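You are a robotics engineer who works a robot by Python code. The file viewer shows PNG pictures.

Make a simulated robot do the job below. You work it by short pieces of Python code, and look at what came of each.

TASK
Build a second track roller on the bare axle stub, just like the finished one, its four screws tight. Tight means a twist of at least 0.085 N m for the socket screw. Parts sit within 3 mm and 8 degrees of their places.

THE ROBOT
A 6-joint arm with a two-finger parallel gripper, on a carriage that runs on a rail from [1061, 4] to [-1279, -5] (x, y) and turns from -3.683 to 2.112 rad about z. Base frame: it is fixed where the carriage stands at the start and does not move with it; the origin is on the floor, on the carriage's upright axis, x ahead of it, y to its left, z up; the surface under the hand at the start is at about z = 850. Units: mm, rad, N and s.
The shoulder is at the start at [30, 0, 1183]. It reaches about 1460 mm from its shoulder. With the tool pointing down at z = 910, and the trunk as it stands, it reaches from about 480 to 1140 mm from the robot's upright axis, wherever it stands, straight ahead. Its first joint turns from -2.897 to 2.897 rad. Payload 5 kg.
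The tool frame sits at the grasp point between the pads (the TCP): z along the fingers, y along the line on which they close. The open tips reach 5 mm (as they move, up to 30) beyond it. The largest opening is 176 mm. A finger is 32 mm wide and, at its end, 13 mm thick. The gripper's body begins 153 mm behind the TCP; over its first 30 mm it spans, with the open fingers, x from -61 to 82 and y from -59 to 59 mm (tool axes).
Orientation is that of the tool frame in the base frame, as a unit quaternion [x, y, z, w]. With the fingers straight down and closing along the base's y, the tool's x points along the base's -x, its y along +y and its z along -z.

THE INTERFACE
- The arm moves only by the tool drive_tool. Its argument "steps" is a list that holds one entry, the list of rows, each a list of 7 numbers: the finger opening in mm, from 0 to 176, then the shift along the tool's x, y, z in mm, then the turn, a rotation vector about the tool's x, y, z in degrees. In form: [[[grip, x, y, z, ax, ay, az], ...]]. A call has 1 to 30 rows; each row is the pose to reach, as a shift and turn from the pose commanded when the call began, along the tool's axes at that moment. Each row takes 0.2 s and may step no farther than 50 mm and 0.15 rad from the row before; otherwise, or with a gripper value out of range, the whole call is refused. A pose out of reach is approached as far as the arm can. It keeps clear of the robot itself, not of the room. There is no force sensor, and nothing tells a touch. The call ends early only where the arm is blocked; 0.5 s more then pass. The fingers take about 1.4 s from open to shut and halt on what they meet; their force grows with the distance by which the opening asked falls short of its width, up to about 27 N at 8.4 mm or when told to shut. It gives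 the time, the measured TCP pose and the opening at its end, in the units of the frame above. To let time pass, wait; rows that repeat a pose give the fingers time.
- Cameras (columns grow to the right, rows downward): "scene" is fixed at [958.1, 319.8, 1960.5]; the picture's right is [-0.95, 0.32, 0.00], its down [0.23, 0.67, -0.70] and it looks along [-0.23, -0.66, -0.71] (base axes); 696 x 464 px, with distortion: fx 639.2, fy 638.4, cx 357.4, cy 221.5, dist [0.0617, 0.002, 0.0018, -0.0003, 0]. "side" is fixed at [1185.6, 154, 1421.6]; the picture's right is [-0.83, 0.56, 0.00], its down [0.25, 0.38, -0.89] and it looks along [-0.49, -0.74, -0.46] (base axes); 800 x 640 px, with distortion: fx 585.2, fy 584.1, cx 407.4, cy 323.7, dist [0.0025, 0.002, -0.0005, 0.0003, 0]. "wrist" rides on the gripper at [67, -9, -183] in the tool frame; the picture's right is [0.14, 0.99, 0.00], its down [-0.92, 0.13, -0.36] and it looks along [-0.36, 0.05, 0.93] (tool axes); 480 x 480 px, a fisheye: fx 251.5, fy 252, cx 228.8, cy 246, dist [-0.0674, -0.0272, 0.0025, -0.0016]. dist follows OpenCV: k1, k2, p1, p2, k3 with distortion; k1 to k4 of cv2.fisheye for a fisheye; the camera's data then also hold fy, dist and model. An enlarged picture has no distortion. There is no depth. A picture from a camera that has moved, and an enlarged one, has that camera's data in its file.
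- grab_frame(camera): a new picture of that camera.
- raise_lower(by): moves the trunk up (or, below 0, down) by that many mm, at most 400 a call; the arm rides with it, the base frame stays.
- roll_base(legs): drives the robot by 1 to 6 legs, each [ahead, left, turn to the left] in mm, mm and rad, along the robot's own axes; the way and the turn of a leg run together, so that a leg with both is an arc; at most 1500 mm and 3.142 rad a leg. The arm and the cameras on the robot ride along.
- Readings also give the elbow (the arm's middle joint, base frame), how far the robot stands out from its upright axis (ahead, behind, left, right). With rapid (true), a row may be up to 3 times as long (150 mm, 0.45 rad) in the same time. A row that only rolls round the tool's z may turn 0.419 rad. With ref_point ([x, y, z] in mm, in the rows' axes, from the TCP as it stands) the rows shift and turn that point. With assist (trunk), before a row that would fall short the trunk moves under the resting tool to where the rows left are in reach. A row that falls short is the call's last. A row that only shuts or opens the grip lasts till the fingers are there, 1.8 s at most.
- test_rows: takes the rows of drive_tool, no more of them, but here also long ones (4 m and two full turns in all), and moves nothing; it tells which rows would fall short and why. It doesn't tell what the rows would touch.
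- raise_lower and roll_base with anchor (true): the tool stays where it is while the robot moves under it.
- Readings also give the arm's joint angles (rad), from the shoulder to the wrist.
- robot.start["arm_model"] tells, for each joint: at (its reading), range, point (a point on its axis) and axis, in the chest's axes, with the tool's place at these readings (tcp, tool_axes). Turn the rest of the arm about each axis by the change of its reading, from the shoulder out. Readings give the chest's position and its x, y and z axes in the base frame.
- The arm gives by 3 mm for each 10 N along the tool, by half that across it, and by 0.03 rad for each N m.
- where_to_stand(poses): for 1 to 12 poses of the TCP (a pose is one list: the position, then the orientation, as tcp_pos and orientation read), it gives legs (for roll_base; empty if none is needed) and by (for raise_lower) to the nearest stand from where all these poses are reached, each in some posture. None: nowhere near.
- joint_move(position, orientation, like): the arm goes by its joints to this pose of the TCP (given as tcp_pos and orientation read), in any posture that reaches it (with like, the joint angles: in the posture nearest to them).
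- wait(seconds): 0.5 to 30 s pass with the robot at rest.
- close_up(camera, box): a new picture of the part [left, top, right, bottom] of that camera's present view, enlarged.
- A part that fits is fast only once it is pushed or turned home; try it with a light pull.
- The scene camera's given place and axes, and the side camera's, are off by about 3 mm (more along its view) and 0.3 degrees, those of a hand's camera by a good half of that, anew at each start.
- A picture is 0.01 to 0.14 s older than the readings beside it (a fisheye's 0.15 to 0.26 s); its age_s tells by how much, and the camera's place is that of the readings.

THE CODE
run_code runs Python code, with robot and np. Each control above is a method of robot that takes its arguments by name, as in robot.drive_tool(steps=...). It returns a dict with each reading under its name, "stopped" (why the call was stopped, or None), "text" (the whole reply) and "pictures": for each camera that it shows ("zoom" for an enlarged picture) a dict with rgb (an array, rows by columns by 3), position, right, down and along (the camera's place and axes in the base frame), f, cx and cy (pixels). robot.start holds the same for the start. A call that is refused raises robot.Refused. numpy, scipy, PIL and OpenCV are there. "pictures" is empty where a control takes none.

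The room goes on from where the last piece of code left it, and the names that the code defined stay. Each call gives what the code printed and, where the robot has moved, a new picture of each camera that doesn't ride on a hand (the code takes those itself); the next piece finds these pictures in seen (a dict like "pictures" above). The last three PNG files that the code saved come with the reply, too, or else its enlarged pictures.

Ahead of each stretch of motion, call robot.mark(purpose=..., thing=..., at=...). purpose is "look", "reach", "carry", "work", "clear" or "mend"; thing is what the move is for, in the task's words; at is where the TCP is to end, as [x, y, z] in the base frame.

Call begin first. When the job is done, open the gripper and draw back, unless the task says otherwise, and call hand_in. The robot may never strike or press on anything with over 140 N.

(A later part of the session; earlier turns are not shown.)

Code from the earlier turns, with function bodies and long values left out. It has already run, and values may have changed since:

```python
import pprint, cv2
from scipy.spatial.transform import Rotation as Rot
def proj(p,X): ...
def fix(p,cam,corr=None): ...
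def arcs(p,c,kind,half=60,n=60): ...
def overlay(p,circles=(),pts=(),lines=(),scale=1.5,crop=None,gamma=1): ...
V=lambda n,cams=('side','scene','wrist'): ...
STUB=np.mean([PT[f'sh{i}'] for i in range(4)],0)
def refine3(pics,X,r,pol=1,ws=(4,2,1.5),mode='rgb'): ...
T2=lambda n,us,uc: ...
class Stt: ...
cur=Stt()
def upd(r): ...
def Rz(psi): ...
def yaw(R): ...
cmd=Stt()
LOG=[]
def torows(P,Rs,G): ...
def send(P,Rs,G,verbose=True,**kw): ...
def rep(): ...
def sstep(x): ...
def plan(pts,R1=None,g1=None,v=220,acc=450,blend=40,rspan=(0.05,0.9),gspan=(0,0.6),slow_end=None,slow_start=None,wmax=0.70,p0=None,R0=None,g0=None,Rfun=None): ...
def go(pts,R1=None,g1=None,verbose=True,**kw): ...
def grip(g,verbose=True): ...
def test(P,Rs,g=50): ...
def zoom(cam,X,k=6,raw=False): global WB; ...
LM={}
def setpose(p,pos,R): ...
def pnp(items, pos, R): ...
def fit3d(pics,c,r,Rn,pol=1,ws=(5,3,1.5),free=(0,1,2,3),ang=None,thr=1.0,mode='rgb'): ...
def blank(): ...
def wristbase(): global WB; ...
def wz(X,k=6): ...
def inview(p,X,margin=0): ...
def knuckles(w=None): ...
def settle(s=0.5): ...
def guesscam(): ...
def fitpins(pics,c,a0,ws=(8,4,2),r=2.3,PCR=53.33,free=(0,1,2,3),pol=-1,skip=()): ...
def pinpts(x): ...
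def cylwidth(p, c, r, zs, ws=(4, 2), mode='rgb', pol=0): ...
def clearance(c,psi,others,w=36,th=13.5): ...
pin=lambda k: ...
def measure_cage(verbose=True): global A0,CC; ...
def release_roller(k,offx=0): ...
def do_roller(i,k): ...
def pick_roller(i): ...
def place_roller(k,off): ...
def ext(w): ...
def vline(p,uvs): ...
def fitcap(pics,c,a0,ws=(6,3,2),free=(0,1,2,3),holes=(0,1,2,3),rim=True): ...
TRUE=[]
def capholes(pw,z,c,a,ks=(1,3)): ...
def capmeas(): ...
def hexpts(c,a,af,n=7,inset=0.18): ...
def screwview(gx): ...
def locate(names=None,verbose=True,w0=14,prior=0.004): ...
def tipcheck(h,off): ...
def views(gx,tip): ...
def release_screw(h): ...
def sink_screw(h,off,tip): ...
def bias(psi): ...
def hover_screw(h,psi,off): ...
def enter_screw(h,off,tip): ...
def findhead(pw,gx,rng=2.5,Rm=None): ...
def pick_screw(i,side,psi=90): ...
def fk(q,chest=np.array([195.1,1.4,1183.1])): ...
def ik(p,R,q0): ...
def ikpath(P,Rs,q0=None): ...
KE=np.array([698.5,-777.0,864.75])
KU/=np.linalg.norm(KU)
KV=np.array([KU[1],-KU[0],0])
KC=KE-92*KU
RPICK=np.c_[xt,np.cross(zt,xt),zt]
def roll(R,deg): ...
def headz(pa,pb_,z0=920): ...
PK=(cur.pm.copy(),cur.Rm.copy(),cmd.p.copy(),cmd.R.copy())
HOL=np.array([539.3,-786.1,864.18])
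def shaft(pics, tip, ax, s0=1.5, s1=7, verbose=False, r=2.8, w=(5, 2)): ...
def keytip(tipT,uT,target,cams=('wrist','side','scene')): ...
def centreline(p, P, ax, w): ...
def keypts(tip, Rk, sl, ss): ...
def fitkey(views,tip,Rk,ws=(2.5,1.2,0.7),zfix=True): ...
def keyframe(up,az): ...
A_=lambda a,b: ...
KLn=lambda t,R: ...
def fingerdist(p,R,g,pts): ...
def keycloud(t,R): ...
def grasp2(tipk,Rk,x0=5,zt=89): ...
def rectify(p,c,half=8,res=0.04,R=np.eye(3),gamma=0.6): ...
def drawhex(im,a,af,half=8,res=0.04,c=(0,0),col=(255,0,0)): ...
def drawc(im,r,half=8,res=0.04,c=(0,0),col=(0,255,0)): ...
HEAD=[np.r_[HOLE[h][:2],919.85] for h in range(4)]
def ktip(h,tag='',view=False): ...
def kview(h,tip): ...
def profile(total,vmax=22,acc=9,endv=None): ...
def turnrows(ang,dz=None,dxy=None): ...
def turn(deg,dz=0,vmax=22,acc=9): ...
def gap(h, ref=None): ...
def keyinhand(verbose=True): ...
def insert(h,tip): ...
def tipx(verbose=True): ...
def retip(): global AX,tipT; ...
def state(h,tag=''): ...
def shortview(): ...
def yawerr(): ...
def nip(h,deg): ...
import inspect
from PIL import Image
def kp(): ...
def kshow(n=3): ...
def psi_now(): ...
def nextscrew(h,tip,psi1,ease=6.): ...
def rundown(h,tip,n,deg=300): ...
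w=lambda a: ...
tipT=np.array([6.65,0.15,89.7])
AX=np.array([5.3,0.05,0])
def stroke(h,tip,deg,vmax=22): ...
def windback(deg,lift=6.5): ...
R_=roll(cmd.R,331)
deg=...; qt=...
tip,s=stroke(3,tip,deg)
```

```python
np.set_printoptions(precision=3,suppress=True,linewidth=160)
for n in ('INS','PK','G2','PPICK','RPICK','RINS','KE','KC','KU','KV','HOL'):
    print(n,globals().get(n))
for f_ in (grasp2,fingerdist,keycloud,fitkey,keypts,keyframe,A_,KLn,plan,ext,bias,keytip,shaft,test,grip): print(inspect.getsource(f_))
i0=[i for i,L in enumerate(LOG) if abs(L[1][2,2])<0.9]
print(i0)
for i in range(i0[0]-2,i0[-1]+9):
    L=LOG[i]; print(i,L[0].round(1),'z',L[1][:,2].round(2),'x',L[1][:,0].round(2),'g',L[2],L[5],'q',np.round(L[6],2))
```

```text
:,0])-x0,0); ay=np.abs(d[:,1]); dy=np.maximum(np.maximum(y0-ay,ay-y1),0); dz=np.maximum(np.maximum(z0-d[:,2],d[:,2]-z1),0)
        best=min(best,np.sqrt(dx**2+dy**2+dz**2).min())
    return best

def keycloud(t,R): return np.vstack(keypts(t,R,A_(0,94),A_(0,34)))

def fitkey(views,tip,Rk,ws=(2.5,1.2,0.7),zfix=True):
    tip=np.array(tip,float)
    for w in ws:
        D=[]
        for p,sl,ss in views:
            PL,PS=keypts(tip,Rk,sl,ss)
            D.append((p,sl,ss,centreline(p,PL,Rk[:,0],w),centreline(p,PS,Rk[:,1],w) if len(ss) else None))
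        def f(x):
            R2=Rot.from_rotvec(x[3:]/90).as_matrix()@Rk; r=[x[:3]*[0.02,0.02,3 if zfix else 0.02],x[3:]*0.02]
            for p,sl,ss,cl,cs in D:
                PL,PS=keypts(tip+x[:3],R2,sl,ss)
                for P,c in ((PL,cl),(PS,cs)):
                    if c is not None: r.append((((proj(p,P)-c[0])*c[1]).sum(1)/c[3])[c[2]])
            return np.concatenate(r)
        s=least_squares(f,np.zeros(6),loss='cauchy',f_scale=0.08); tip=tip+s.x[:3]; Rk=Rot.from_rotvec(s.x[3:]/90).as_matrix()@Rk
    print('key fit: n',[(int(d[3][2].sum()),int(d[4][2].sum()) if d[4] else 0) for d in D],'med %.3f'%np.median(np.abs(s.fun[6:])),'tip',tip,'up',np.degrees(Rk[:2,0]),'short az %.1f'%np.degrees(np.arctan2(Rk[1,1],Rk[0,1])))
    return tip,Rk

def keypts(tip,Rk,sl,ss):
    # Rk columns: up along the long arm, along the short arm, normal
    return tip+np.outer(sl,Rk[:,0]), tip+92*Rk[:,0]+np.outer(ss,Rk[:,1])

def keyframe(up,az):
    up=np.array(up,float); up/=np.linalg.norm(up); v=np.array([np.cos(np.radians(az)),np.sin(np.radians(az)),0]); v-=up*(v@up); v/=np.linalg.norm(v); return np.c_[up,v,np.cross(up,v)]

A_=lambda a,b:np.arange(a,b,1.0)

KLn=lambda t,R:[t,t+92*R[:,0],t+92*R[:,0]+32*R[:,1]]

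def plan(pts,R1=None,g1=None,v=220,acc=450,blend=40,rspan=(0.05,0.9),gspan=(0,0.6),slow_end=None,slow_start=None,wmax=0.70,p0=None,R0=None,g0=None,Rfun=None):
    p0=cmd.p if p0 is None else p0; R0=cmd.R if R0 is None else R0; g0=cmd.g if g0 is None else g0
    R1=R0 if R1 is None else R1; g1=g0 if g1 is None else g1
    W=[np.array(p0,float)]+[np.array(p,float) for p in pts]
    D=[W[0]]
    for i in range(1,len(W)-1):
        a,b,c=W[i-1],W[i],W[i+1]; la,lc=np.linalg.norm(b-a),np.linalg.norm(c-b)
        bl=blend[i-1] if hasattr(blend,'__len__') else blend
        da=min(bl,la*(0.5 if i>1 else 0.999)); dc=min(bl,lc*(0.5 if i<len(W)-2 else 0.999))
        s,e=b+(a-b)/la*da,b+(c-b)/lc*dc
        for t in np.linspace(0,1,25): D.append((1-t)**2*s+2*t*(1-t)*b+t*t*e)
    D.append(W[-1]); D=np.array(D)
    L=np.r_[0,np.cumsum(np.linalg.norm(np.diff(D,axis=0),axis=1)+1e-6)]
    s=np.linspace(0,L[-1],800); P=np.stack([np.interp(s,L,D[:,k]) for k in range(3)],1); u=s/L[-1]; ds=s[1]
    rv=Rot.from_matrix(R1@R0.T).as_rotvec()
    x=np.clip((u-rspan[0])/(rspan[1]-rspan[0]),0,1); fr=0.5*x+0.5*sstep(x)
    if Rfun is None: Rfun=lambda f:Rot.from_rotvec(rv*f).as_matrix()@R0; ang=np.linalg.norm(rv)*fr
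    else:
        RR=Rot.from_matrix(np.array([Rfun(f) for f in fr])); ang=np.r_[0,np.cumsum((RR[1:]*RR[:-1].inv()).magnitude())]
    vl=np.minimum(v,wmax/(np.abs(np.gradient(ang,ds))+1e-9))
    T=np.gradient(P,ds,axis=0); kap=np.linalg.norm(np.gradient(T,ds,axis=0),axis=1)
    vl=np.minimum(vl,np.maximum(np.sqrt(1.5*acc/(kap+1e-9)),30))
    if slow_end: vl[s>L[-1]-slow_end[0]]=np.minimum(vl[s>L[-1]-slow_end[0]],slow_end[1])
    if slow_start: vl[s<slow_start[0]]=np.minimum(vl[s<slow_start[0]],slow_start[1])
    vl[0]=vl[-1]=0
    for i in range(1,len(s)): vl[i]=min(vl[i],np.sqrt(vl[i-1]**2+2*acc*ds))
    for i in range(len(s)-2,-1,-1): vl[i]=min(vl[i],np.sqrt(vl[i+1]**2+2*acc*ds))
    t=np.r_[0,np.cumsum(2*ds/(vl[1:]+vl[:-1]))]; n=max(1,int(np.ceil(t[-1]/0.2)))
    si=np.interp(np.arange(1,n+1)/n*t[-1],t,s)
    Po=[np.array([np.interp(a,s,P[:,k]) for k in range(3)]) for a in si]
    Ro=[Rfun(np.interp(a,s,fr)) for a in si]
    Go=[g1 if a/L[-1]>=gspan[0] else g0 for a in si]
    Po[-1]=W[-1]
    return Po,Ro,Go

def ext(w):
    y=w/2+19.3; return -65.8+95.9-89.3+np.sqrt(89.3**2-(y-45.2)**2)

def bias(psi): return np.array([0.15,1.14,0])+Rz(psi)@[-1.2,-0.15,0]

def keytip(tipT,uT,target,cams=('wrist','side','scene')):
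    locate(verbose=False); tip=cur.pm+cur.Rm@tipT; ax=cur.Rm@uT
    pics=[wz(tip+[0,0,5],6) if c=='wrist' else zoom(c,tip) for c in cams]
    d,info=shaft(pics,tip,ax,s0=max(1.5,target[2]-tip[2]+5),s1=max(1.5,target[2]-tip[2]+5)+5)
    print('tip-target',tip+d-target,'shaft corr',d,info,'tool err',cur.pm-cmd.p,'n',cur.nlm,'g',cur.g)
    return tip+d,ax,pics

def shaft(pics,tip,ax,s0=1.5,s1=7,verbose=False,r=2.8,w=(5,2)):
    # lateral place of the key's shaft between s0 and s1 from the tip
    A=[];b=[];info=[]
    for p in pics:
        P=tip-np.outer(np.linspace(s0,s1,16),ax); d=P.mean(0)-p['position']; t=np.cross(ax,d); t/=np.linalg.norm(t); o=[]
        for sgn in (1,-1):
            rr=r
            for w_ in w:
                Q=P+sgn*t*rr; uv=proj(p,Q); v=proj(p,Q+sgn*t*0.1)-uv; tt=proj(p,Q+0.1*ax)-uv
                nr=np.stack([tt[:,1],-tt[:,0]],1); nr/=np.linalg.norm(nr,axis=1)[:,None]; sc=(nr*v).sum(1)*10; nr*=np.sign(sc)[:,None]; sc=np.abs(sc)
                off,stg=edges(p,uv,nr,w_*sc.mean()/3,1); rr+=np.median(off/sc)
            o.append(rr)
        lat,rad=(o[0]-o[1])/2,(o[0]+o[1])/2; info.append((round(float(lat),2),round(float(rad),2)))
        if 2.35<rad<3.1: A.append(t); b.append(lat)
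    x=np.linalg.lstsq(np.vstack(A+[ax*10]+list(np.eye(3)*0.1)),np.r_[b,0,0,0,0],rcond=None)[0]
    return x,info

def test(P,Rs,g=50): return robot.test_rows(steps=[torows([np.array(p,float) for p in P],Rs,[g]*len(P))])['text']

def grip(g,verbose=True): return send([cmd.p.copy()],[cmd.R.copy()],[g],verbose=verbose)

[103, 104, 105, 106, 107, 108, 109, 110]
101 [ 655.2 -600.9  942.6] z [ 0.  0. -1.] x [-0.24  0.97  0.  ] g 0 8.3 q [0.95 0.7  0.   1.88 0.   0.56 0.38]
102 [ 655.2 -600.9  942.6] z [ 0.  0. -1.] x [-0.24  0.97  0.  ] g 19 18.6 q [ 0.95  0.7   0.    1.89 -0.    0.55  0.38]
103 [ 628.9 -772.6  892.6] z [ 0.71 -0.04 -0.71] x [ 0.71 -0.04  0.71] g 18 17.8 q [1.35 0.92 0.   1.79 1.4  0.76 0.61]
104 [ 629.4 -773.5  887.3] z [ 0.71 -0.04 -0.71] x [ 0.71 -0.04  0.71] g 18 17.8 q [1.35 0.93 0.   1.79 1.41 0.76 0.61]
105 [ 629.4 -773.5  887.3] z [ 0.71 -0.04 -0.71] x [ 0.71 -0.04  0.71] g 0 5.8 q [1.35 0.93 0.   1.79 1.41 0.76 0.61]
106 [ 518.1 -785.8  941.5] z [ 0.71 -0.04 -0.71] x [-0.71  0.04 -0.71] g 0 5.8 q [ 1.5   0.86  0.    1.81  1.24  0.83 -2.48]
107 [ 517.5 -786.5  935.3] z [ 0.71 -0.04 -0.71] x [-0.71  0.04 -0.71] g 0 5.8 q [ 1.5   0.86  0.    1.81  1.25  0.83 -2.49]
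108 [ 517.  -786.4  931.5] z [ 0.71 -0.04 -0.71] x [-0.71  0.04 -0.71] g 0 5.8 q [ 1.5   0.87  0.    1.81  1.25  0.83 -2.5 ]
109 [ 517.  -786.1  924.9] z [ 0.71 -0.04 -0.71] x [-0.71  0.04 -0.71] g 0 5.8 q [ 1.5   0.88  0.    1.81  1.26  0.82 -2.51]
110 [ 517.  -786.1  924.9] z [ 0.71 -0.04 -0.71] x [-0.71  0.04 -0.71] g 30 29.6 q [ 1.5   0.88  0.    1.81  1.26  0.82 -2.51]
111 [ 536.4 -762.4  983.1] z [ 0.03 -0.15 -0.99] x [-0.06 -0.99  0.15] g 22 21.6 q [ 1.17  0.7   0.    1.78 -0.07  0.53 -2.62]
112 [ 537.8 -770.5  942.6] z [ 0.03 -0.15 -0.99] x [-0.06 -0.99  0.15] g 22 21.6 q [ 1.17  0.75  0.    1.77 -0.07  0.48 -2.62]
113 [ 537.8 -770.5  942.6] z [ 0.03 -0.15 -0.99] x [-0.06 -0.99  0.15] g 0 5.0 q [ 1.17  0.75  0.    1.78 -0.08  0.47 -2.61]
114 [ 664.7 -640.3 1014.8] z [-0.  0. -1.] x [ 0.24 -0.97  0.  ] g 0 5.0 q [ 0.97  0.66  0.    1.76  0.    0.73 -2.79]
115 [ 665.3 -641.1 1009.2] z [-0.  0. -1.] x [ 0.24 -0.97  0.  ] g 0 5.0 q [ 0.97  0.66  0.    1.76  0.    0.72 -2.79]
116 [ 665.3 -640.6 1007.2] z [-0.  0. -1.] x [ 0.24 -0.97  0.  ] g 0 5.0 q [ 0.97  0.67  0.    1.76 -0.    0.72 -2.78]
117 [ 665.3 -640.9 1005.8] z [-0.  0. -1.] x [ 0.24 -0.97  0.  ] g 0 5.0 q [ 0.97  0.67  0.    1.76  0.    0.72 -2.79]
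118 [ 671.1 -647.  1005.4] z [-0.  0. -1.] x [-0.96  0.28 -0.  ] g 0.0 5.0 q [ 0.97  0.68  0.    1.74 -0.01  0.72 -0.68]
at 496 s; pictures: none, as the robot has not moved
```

```python
for n in ('INS','PK','G2','PPICK','RPICK','RINS','KE','KC','KU','KV','HOL'):
    print(n,globals().get(n))
print({k:(np.round(v[0],2),v[1:]) for k,v in LM.items() if k.startswith('h') or k.startswith('ph')})
for T_ in TRUE:
    if 195<T_[0]<250: print(round(T_[0],1),'cmd',T_[1].round(1),'true-cmd',(T_[4]-T_[1]).round(2),'rot',np.degrees(Rot.from_matrix(T_[5]@T_[2].T).as_rotvec()).round(2),'z',T_[2][:,2].round(2),T_[7])
```

```text
INS (array([ 518.078, -784.648,  925.124]), array([[-0.708,  0.061,  0.703],
       [ 0.041,  0.998, -0.045],
       [-0.705, -0.003, -0.709]]), array([ 517.004, -786.081,  924.921]), array([[-0.706,  0.063,  0.706],
       [ 0.044,  0.998, -0.044],
       [-0.707, -0.   , -0.707]]))
PK (array([ 628.492, -771.699,  886.413]), array([[ 0.71 , -0.056,  0.702],
       [-0.041, -0.998, -0.039],
       [ 0.703, -0.001, -0.712]]), array([ 629.373, -773.526,  887.341]), array([[ 0.706, -0.063,  0.706],
       [-0.044, -0.998, -0.044],
       [ 0.707,  0.   , -0.707]]))
G2 (array([ 539.199, -768.014,  942.02 ]), array([[-0.057, -0.998,  0.02 ],
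       [-0.988,  0.053, -0.143],
       [ 0.142, -0.028, -0.99 ]]), array([ 537.814, -770.507,  942.65 ]), array([[-0.063, -0.998,  0.027],
       [-0.987,  0.059, -0.148],
       [ 0.146, -0.036, -0.989]]))
PPICK [ 628.873 -772.626  886.641]
RPICK [[ 0.706 -0.063  0.706]
 [-0.044 -0.998 -0.044]
 [ 0.707  0.    -0.707]]
RINS [[-0.706  0.063  0.706]
 [ 0.044  0.998 -0.044]
 [-0.707  0.    -0.707]]
KE [ 698.5  -777.    864.75]
KC [ 606.681 -771.231  864.75 ]
KU [ 0.998 -0.063  0.   ]
KV [-0.063 -0.998  0.   ]
HOL [ 539.3  -786.1   864.18]
{'ph0': (array([ 685.68, -723.5 ,  867.2 ]), (5.33, 1)), 'ph1': (array([ 564.93, -650.57,  867.2 ]), (5.33, 1)), 'ph2': (array([ 637.93, -529.75,  867.2 ]), (5.33, 1)), 'ph3': (array([ 758.66, -602.71,  867.2 ]), (5.33, 1)), 'hh1': (array([ 499.4 , -786.1 ,  864.18]), (3.57, 1)), 'hh2': (array([ 459.5 , -786.1 ,  864.18]), (3.57, 1)), 'hh3': (array([ 419.65, -786.1 ,  864.18]), (3.57, 1))}
195.5 cmd [ 688.9 -621.3  957.5] true-cmd [-0.43  0.55 -2.04] rot [0.25 0.45 0.12] z [ 0.  0. -1.] 7
195.5 cmd [ 688.9 -621.3  957.5] true-cmd [-0.44  0.55 -2.04] rot [0.25 0.44 0.12] z [ 0.  0. -1.] 7
195.5 cmd [ 688.9 -621.3  957.5] true-cmd [-0.43  0.56 -2.05] rot [0.24 0.45 0.12] z [ 0.  0. -1.] 7
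196.5 cmd [ 690.2 -620.9  957.7] true-cmd [-0.77 -0.12 -2.3 ] rot [0.24 0.42 0.13] z [ 0.  0. -1.] 7
197.6 cmd [ 690.7 -620.4  957.7] true-cmd [-1.07 -0.22 -1.71] rot [-0.17  0.51  0.08] z [ 0.  0. -1.] 7
198.5 cmd [ 691.2 -620.   957.6] true-cmd [-1.18  0.39 -1.63] rot [-0.16  0.56  0.09] z [ 0.  0. -1.] 7
200.0 cmd [ 691.2 -620.   953.2] true-cmd [-1.14  0.12 -1.16] rot [-0.11  0.52  0.09] z [ 0.  0. -1.] 7
201.8 cmd [ 691.3 -620.   943.2] true-cmd [-0.9   0.38 -0.26] rot [-0.26  0.62  0.09] z [ 0.  0. -1.] 7
202.6 cmd [ 691.3 -620.   943.2] true-cmd [-0.51  1.16 -1.8 ] rot [-0.26  0.61  0.15] z [ 0.  0. -1.] 7
212.0 cmd [ 655.  -600.8  957. ] true-cmd [-0.06  0.41 -1.46] rot [-0.03 -0.01  0.29] z [ 0.  0. -1.] 8
213.3 cmd [ 655.  -600.8  952.6] true-cmd [ 0.08  0.29 -0.88] rot [-0.01  0.06  0.26] z [ 0.  0. -1.] 8
215.1 cmd [ 655.2 -600.9  942.6] true-cmd [0.33 0.3  0.06] rot [-0.06  0.08  0.22] z [ 0.  0. -1.] 8
215.9 cmd [ 655.2 -600.9  942.6] true-cmd [ 0.87  1.26 -1.05] rot [-0.11  0.12  0.22] z [ 0.  0. -1.] 8
221.3 cmd [ 628.9 -772.6  892.6] true-cmd [-0.94  1.1  -1.06] rot [-0.02  0.34  0.31] z [ 0.71 -0.04 -0.71] 9
222.7 cmd [ 629.4 -773.5  887.3] true-cmd [-0.88  1.83 -0.93] rot [0.08 0.36 0.36] z [ 0.71 -0.04 -0.71] 9
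229.5 cmd [ 518.1 -785.8  941.5] true-cmd [0.58 1.8  0.65] rot [-0.2   0.15  0.09] z [ 0.71 -0.04 -0.71] 9
229.5 cmd [ 518.1 -785.8  941.5] true-cmd [0.62 1.78 0.61] rot [-0.18  0.15  0.1 ] z [ 0.71 -0.04 -0.71] 8
231.1 cmd [ 517.5 -786.5  935.3] true-cmd [1.03 1.41 0.33] rot [-0.12  0.28  0.1 ] z [ 0.71 -0.04 -0.71] 6
232.5 cmd [ 517.  -786.4  931.5] true-cmd [ 1.15  1.   -0.1 ] rot [-0.1   0.24  0.12] z [ 0.71 -0.04 -0.71] 5
234.2 cmd [ 517.  -786.1  924.9] true-cmd [1.07 1.43 0.2 ] rot [-0.15  0.2   0.12] z [ 0.71 -0.04 -0.71] 5
236.9 cmd [ 517.  -786.1  924.9] true-cmd [ 1.37  1.44 -0.18] rot [-0.03  0.3   0.13] z [ 0.71 -0.04 -0.71] 4
241.4 cmd [ 536.4 -762.4  983.1] true-cmd [ 0.06  2.35 -1.1 ] rot [0.4  0.2  0.15] z [ 0.03 -0.15 -0.99] 8
243.5 cmd [ 537.8 -770.5  942.6] true-cmd [ 1.39  2.49 -0.63] rot [0.3  0.45 0.32] z [ 0.03 -0.15 -0.99] 5
247.4 cmd [ 664.7 -640.3 1014.8] true-cmd [ 0.1   2.69 -0.9 ] rot [0.29 0.36 0.28] z [-0.  0. -1.] 12
247.4 cmd [ 664.7 -640.3 1014.8] true-cmd [ 0.1   2.68 -0.89] rot [0.29 0.37 0.28] z [-0.  0. -1.] 11
249.0 cmd [ 665.3 -641.1 1009.2] true-cmd [ 0.34  1.89 -0.62] rot [0.51 0.45 0.3 ] z [-0.  0. -1.] 11
at 496 s; pictures: none, as the robot has not moved
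```

```python
c=(np.array(KE)+np.array(KC))/2
p1=zoom('scene',c,4); p2=zoom('scene',np.array(HOL),5); p3=zoom('side',np.array(HOL)+[60,0,20],4)
```

```text
at 496 s; pictures: 3774_zoom.png, 3775_zoom.png, 3776_zoom.png
```

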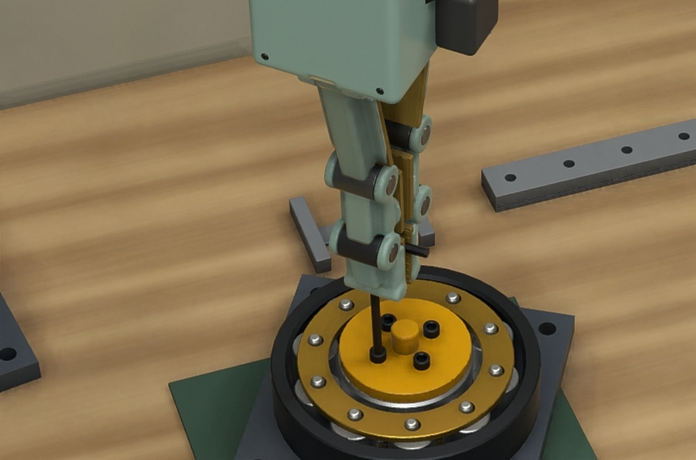

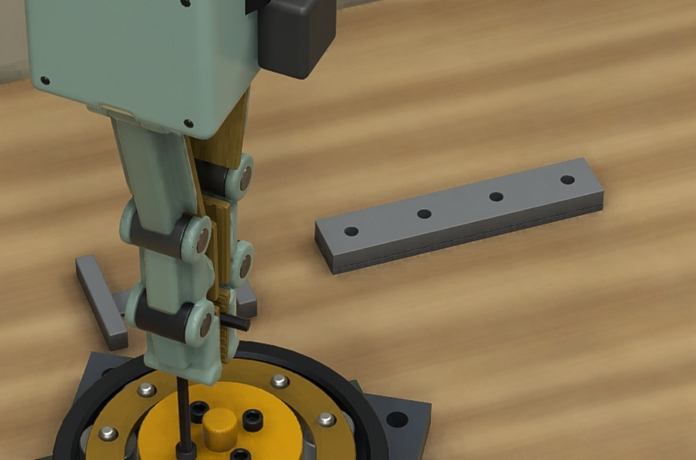

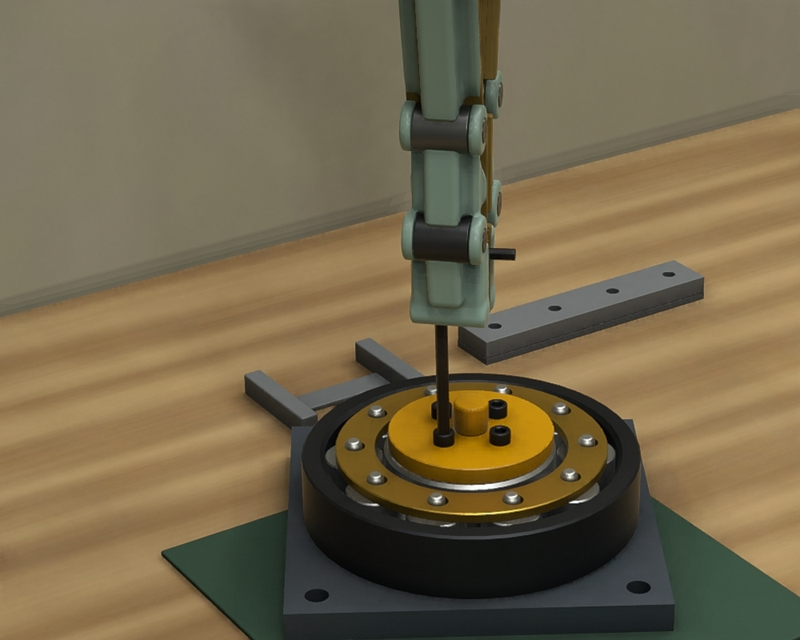

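```python
psi1=266.4; tot=psi1-psi_now(); ease=8.
P0,R0s,G0=turnrows(np.array([-ease*0.6,-ease,-ease,-ease]),np.array([0,0,3.0,7.5]))
R1=roll(cmd.R,-tot); OFF=np.array([0.3,2.95,-0.9])
p1=np.array(HOL)+[0,0,4.5]-R1@tipT-OFF
pa=P0[-1]; Ra=R0s[-1]; zt=pa[2]+24
mid=p1+0.18*(pa-p1); mid[2]=zt
P,Rs,G=plan([[pa[0],pa[1],zt],mid,p1+[0,0,22],p1],R1=R1,g1=0,p0=pa,R0=Ra,g0=0,Rfun=lambda f:roll(Ra,-(tot-ease)*f),wmax=1.9,v=150,blend=[12,40,20],rspan=(0.02,0.93),slow_end=(8,30))
P,Rs,G=P0+P,R0s+Rs,G0+G
for p,R in zip(P,Rs): t=p+R@tipT; print(t.round(1),'r %.0f'%np.linalg.norm(t[:2]-STUB[:2]),round(yaw(R),1))
print(len(P),max(Rot.from_matrix(b@a.T).magnitude() for a,b in zip(Rs[:-1],Rs[1:])), ik(p1,R1,[1.17,0.75,0,1.78,-0.08,0.47,-2.6]))
```

```text
[ 679.7 -624.7  912.1] r 18 -39.3
[ 679.7 -624.7  912.1] r 18 -36.1
[ 679.7 -624.7  915.1] r 18 -36.1
[ 679.7 -624.7  919.6] r 18 -36.1
[ 679.8 -624.5  928.3] r 18 -34.1
[ 676.2 -628.5  942.7] r 15 -20.9
[ 663.7 -642.3  943.6] r 16 -1.0
[ 651.9 -654.4  943.6] r 30 20.3
[ 640.7 -665.4  943.6] r 44 41.7
[ 629.7 -675.9  943.6] r 59 63.0
[ 618.7 -686.5  943.6] r 74 84.3
[ 608.  -697.4  943.6] r 89 105.7
[ 597.4 -708.9  943.6] r 104 127.0
[ 587.1 -720.9  943.6] r 120 148.3
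[ 577.1 -733.6  942.9] r 136 169.6
[ 567.5 -746.6  939.7] r 153 -169.0
[ 558.5 -759.5  933. ] r 168 -147.7
[ 550.7 -771.4  921.1] r 182 -126.4
[ 543.7 -782.2  903.1] r 195 -105.0
[ 539.6 -788.4  882.3] r 203 -93.6
[ 539.  -789.   874.5] r 204 -93.6
[ 539.  -789.1  869.6] r 204 -93.6
22 0.37230086860912953 [ 1.19   0.792  0.     1.603 -0.     0.746 -2.698]
at 496 s; pictures: none, as the robot has not moved
```

```python
robot.mark(purpose='carry',thing='hex key',at=[float(x) for x in p1])
send(P,Rs,G,verbose=False,rapid=True); settle()
HOL=np.array(HOL,float); LM['hh0']=(HOL.copy(),3.57,1) if False else None; LM.pop('hh0')
locate(); tip=cur.pm+cur.Rm@tipT
d,sc=tipx()
pw=wz(HOL,6); pa_,pb_=zoom('side',HOL),zoom('scene',HOL)
dd,info=shaft([pa_,pb_],tip,cur.Rm[:,2],s0=8,s1=16); print('tip-HOL',tip-HOL,'shaft corr',dd,info,'g',cur.g)
a=drawc(rectify(pw,HOL,R=cur.Rm[:,[1,0,2]]),3.57)[:400,:400]
Image.fromarray(np.hstack([a]+[overlay(p,[[*HOL,3.57]],pts=[tip],scale=4,crop=(HOL,200,200),gamma=0.7) for p in (pa_,pb_)])).save('k2.png')
print([gap(h) for h in range(4)])
```

```text
locate 8 res 0.54 tcp [ 540.174 -782.238  958.264] minus cmd [ 0.742  2.33  -1.016] tilt [-0.084 -0.084] yaw -93.54
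  tip dx 0.24 score 0.05
tip-HOL [ 0.315 -0.752  4.391] shaft corr [-0.014 -0.833  0.001] [(-0.49, 2.77), (-0.25, 2.59)] g 4.7
[array([915.741, 915.841]), array([915.766, 915.886]), array([915.781, 915.801]), array([915.789, 915.949])]
at 502 s; pictures: scene, side, k2.png
```

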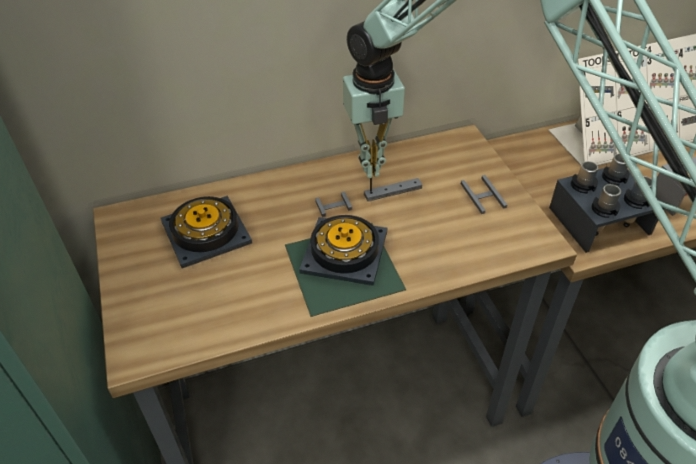

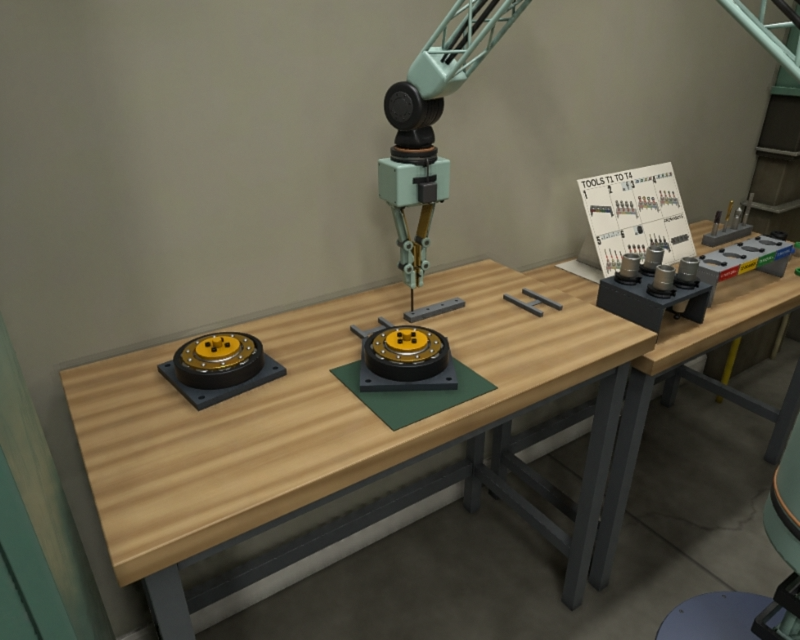

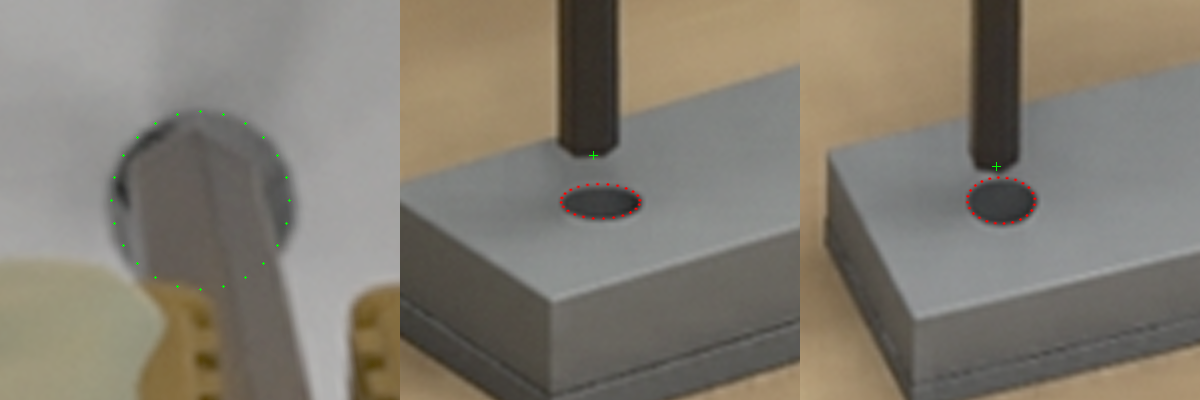

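```python
tipT=np.array([5.25,0.1,89.7])
def holtip(tag):
    locate(verbose=False); tip=cur.pm+cur.Rm@tipT; print(tag,'tip-HOL',tip-HOL,'n',cur.nlm,'g',cur.g,'err',tip-(cmd.p+cmd.R@tipT)); return tip
tip=cur.pm+cur.Rm@tipT; e=HOL-tip; print(e)
robot.mark(purpose='carry',thing='hex key',at=[float(x) for x in cmd.p+[e[0],e[1],e[2]-9.6]])
send([cmd.p+[0.7*e[0],0.7*e[1],-1.2],cmd.p+[0.9*e[0],0.9*e[1],e[2]+1.6]],[cmd.R]*2,[0]*2,verbose=False); settle(); tip=holtip('aim')
e=HOL-tip
assert np.linalg.norm(e[:2])<1.0
c=0.8*e[:2] if np.linalg.norm(e[:2])>0.25 else np.zeros(2); p0=cmd.p+[c[0],c[1],0]; dz=e[2]-3.0
send([p0+[0,0,dz*f_] for f_ in (0.15,0.55,1.0)],[cmd.R]*3,[0]*3,verbose=False); settle(); tip=holtip('in')
if tip[2]<HOL[2]-1.8:
    e=HOL-tip; c=0.6*e[:2]; dz=e[2]-9.6
    send([cmd.p+np.array([c[0],c[1],dz])*f_ for f_ in (0.35,0.75,1.0)],[cmd.R]*3,[0]*3,verbose=False); settle(); tip=holtip('deep')
pw=wz(HOL,6); pa_,pb_=zoom('side',HOL),zoom('scene',HOL)
a=drawc(rectify(pw,HOL,R=cur.Rm[:,[1,0,2]]),3.57)[:400,:400]
Image.fromarray(np.hstack([a]+[overlay(p,[[*HOL,3.57]],pts=[tip],scale=4,crop=(HOL,200,200),gamma=0.7) for p in (pa_,pb_)])).save('k2.png')
```

```text
[-0.318  1.503 -4.392]
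aim tip-HOL [-0.182  0.189  1.42 ] n 8 g 4.7 err [ 0.402  2.537 -1.187]
in tip-HOL [-0.101  0.16  -2.393] n 8 g 4.7 err [ 0.337  2.659 -0.581]
deep tip-HOL [-0.138  0.162 -9.572] n 7 g 4.7 err [ 0.239  2.758 -0.552]
at 506 s; pictures: scene, side, k2.png
```

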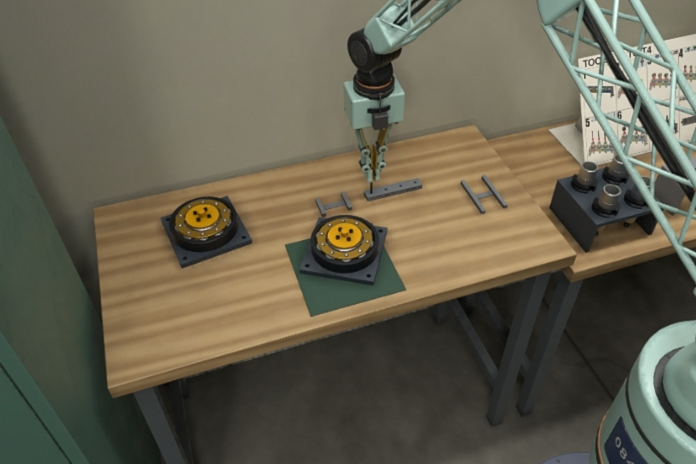

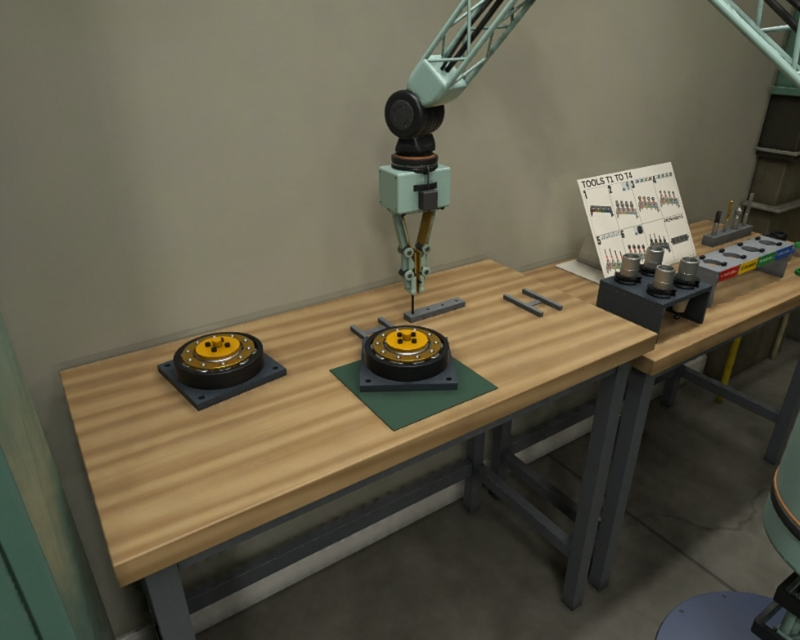

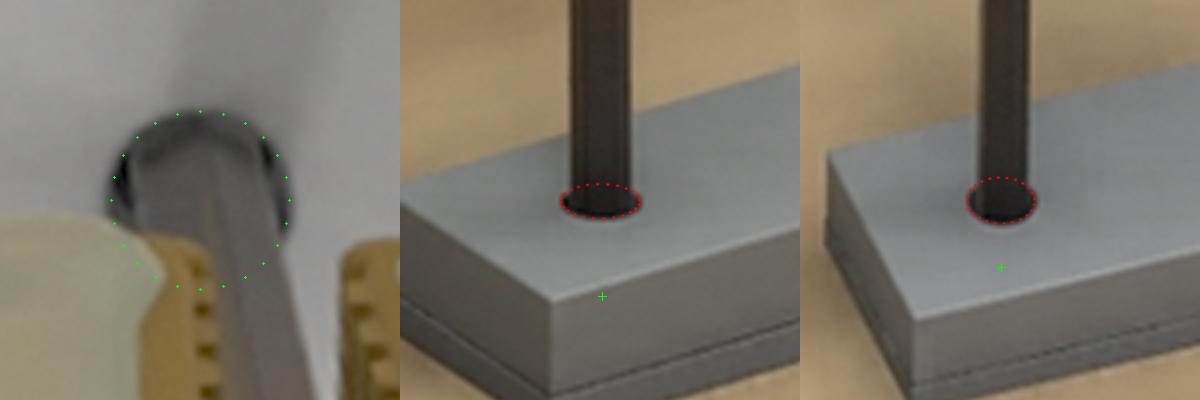

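```python
robot.mark(purpose='clear',thing='hex key',at=[float(x) for x in cmd.p])
grip(24,verbose=False); settle(0.8); locate()
Rk=keyframe([-0.025,0.143,0.99],86.4); tipk=HOL+[0,-0.7,-10]
c=tipk+50*Rk[:,0]; pa_,pb_=zoom('side',c,5),zoom('scene',c,5); pw=wz(tipk+40*Rk[:,0],4)
Image.fromarray(pa_['rgb']).save('a.png'); Image.fromarray(pb_['rgb']).save('b.png'); Image.fromarray(pw['rgb']).save('c.png')
```

```text
locate 8 res 0.95 tcp [ 539.474 -781.062  944.408] minus cmd [ 0.121  2.4   -0.453] tilt [0.027 0.204] yaw -93.28
at 508 s; pictures: scene, side, a.png, b.png, c.png
```

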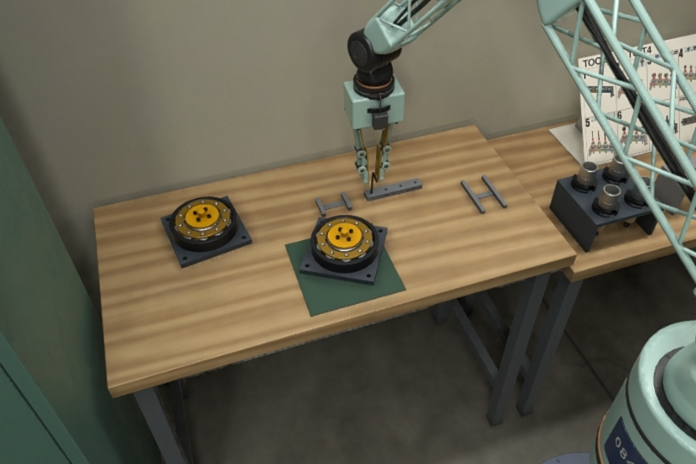

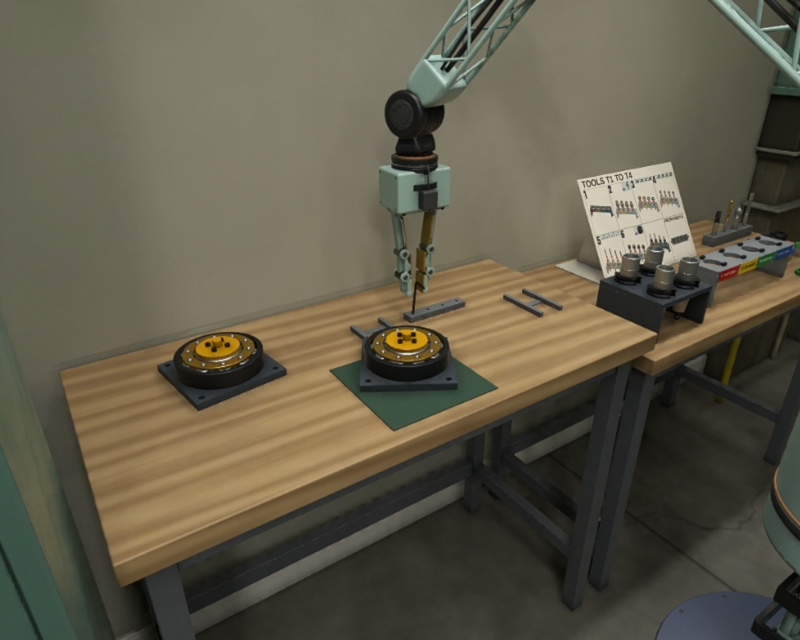

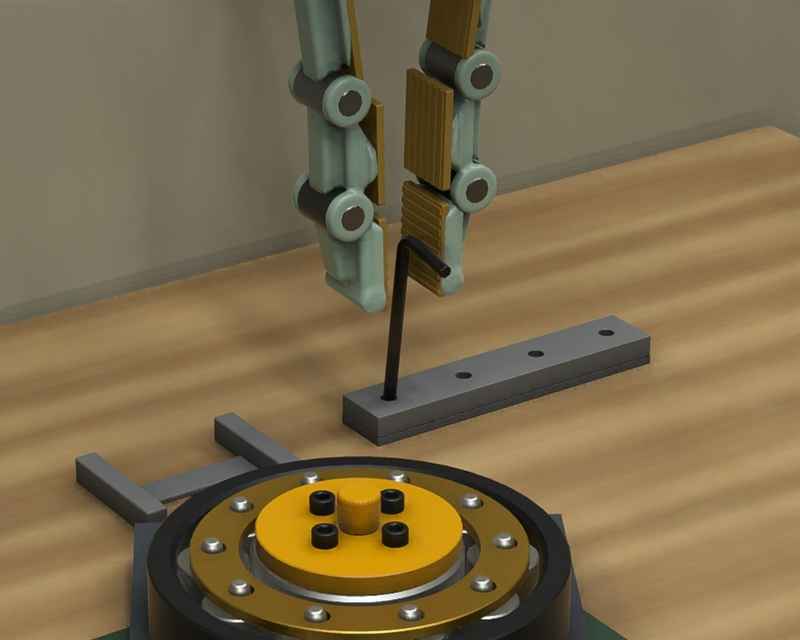

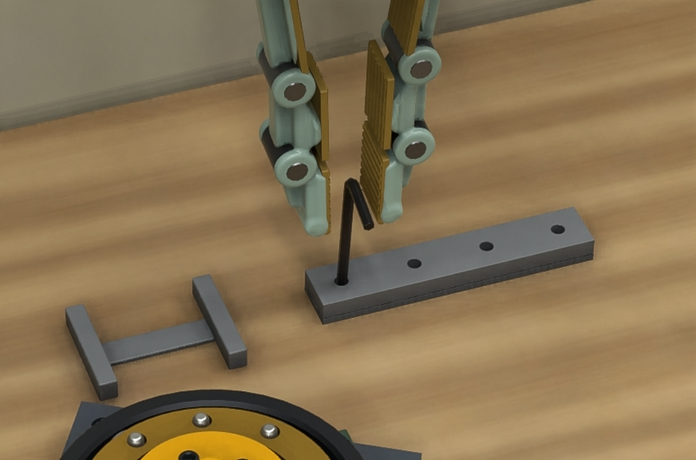

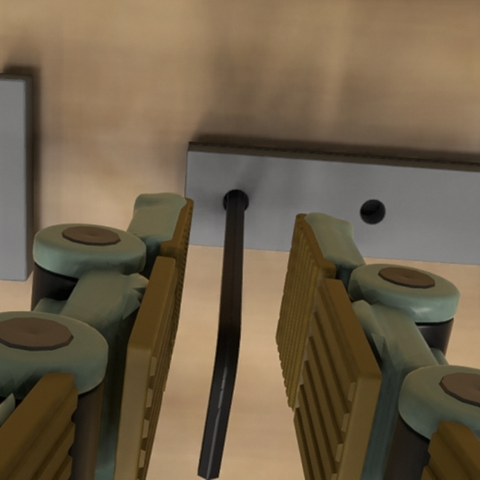

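```python
pw=wz(tipk+70*Rk[:,0]+8*Rk[:,1],4)
views_=[(pa_,A_(14,84),A_(8,28)),(pb_,A_(16,84),A_(10,28)),(pw,A_(20,80),A_(8,29))]
tipk,Rk=fitkey(views_,tipk,Rk,ws=(4,2.5,1.2,0.7))
def drawkey(p,t,R):
    im=p['rgb'].copy()
    for P in keypts(t,R,np.arange(0,92,4.),np.arange(0,33,4.)):
        for u,v in proj(p,P): cv2.circle(im,(int(round(u)),int(round(v))),1,(0,255,0),-1)
    return im
Image.fromarray(np.hstack([drawkey(pa_,tipk,Rk)[120:520,250:550],drawkey(pb_,tipk,Rk)[30:430,200:500],drawkey(pw,tipk,Rk)[40:440,90:390]])).resize((1350,600),Image.BICUBIC).save('k2.png')
# the key's frame in the hand at the first, tilted pick
Rk0=np.c_[-np.array(KU),np.array(KV),np.cross(-np.array(KU),np.array(KV))]
print('tip in tool at pick',PK[1].T@(np.array(KE)-PK[0]),'\n',PK[1].T@Rk0)
KH=RPICK.T@Rk0; KT=np.array([34.9,0,64.5]); print(KH)
RG=Rk@KH.T; PG=tipk-RG@KT; print(PG,RG,ik(PG,RG,[1.5,0.88,0,1.81,1.26,0.82,-2.51]))
print('clear at grasp',fingerdist(PG,RG,22,keycloud(tipk,Rk)))
```

```text
key fit: n [(70, 15), (59, 10), (60, 21)] med 0.030 tip [ 539.136 -786.932  854.603] up [0.807 8.71 ] short az 86.2
tip in tool at pick [34.725  1.359 64.736] 
 [[-0.712 -0.004  0.703]
 [-0.006  1.    -0.001]
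 [-0.703 -0.005 -0.712]]
[[-0.707 -0.     0.707]
 [-0.     1.     0.   ]
 [-0.707 -0.    -0.707]]
[ 519.242 -774.861  924.15 ] [[-0.716  0.065  0.696]
 [-0.061  0.986 -0.154]
 [-0.696 -0.153 -0.702]] [ 1.485  0.846  0.     1.927  1.492  0.75  -2.829]
clear at grasp 10.9999999999999
at 508 s; pictures: k2.png
```

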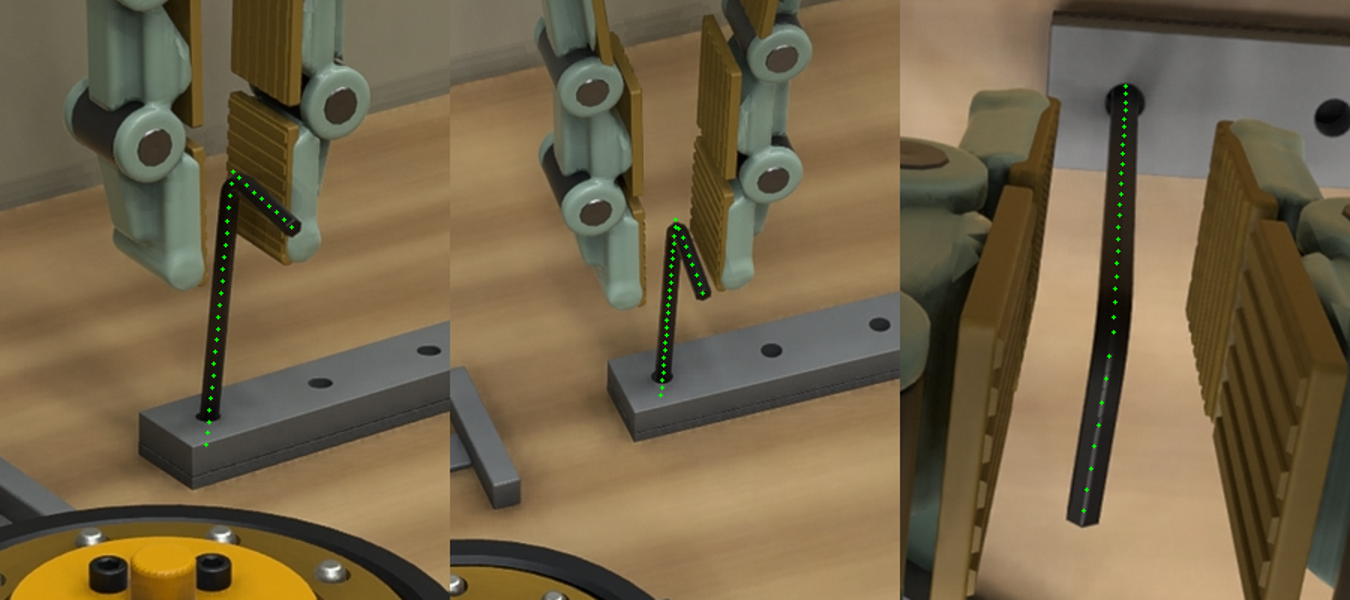

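```python
OFFG=np.array([1.1,1.5,0.0]); pg=PG-OFFG; zg=RG[:,2]
cl=keycloud(tipk,Rk)
P,Rs,G=plan([cmd.p+[0,-6,44],pg-62*zg+[0,0,12],pg-22*zg,pg],R1=RG,g1=22,rspan=(0.17,0.72),blend=[22,30,12],slow_end=(12,40),v=180)
q=np.array(cur.q)
for p,R,g in zip(P,Rs,G):
    q=ik(p,R,q); print(p.round(1),'clear %.1f'%fingerdist(p+OFFG,R,g,cl),q.round(2))
print(len(P)); print(robot.test_rows(steps=[torows(P,Rs,G)])['text'][:400])
```

```text
[ 539.4 -784.6  953.1] clear 10.2 [ 1.19  0.8   0.    1.61 -0.    0.74 -2.7 ]
[ 539.1 -787.   971.6] clear 10.4 [ 1.19  0.78  0.    1.59  0.    0.77 -2.7 ]
[ 535.5 -787.1  981.3] clear 12.4 [ 1.22  0.78  0.    1.58  0.1   0.79 -2.68]
[ 529.4 -785.7  985.4] clear 14.7 [ 1.26  0.77  0.    1.59  0.19  0.8  -2.67]
[ 523.2 -783.7  986.3] clear 15.2 [ 1.29  0.77  0.    1.61  0.29  0.81 -2.66]
[ 517.4 -781.7  985.7] clear 15.6 [ 1.32  0.77  0.    1.63  0.39  0.8  -2.65]
[ 512.  -779.8  985. ] clear 16.8 [ 1.35  0.77  0.    1.65  0.49  0.8  -2.64]
[ 506.8 -778.   984.2] clear 18.8 [ 1.39  0.76  0.    1.68  0.6   0.79 -2.64]
[ 501.6 -776.1  983.4] clear 21.3 [ 1.42  0.76  0.    1.71  0.71  0.79 -2.64]
[ 496.3 -774.3  982.3] clear 23.9 [ 1.44  0.76  0.    1.75  0.82  0.78 -2.65]
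[ 491.1 -772.3  980.4] clear 26.4 [ 1.47  0.76  0.    1.79  0.94  0.77 -2.67]
[ 486.3 -770.4  976.7] clear 28.3 [ 1.5   0.76  0.    1.84  1.07  0.77 -2.7 ]
[ 484.4 -769.2  970.2] clear 27.3 [ 1.51  0.77  0.    1.88  1.21  0.76 -2.73]
[ 487.4 -769.6  961.9] clear 22.2 [ 1.52  0.79  0.    1.93  1.36  0.77 -2.77]
[ 496.4 -771.5  948.9] clear 12.8 [ 1.52  0.81  0.    1.94  1.44  0.76 -2.79]
[ 508.5 -774.2  934. ] clear 11.0 [ 1.5   0.83  0.    1.93  1.47  0.76 -2.81]
[ 514.  -775.5  928.3] clear 11.0 [ 1.49  0.84  0.    1.93  1.48  0.75 -2.82]
[ 518.1 -776.4  924.2] clear 11.0 [ 1.49  0.85  0.    1.92  1.49  0.75 -2.83]
18
every row is in reach
at 508 s; pictures: scene, side
```

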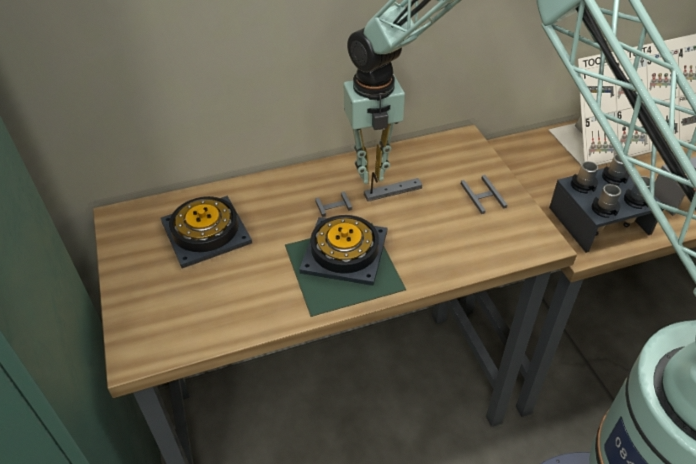

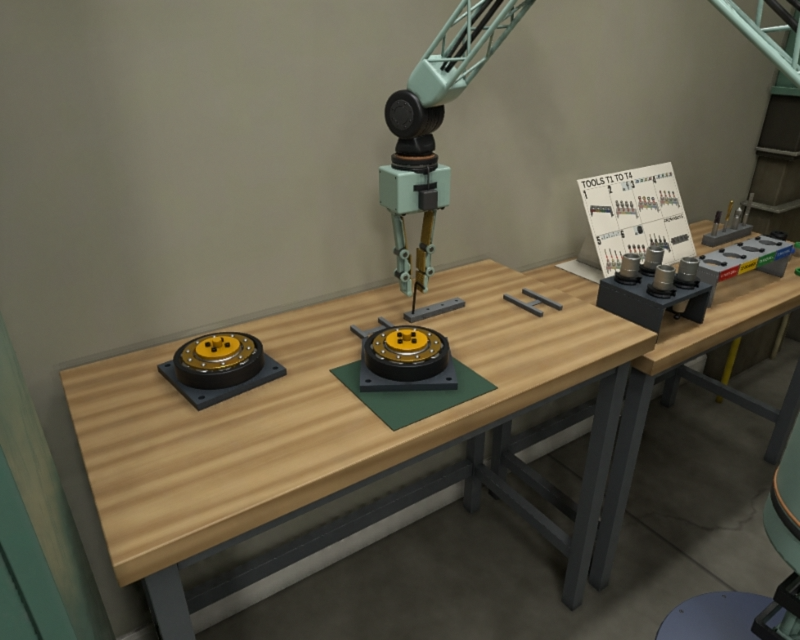

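```python
robot.mark(purpose='reach',thing='hex key',at=[float(x) for x in pg])
send(P,Rs,G); settle(); locate()
c=tipk+50*Rk[:,0]; pa_,pb_=zoom('side',c,5),zoom('scene',c,5); pw=wz(tipk+45*Rk[:,0],4)
print('key tip in tool',cur.Rm.T@(tipk-cur.pm),'\n',cur.Rm.T@Rk,'\nwant',KT,'tcp err',cur.pm-PG)
Image.fromarray(np.hstack([drawkey(pa_,tipk,Rk)[120:520,250:550],drawkey(pb_,tipk,Rk)[30:430,200:500],drawkey(pw,tipk,Rk)[40:440,90:390]])).resize((1350,600),Image.BICUBIC).save('k2.png')
```

```text
t 511.6 tcp [ 517.5 -777.2  923.2] err [-0.642 -0.839 -0.95 ] rot err [ 0.116 -0.212  0.082] g 21.8 q [1.489, 0.848, 0.0, 1.923, 1.489, 0.754, -2.826]
locate 5 res 1.31 tcp [ 519.319 -775.071  924.185] minus cmd [1.177 1.289 0.034] tilt [40.001 -8.778] yaw -175.00
key tip in tool [35.192  0.189 64.315] 
 [[-0.71  -0.001  0.705]
 [-0.     1.     0.001]
 [-0.705  0.001 -0.71 ]] 
want [34.9  0.  64.5] tcp err [ 0.077 -0.211  0.034]
at 512 s; pictures: scene, side, k2.png
```

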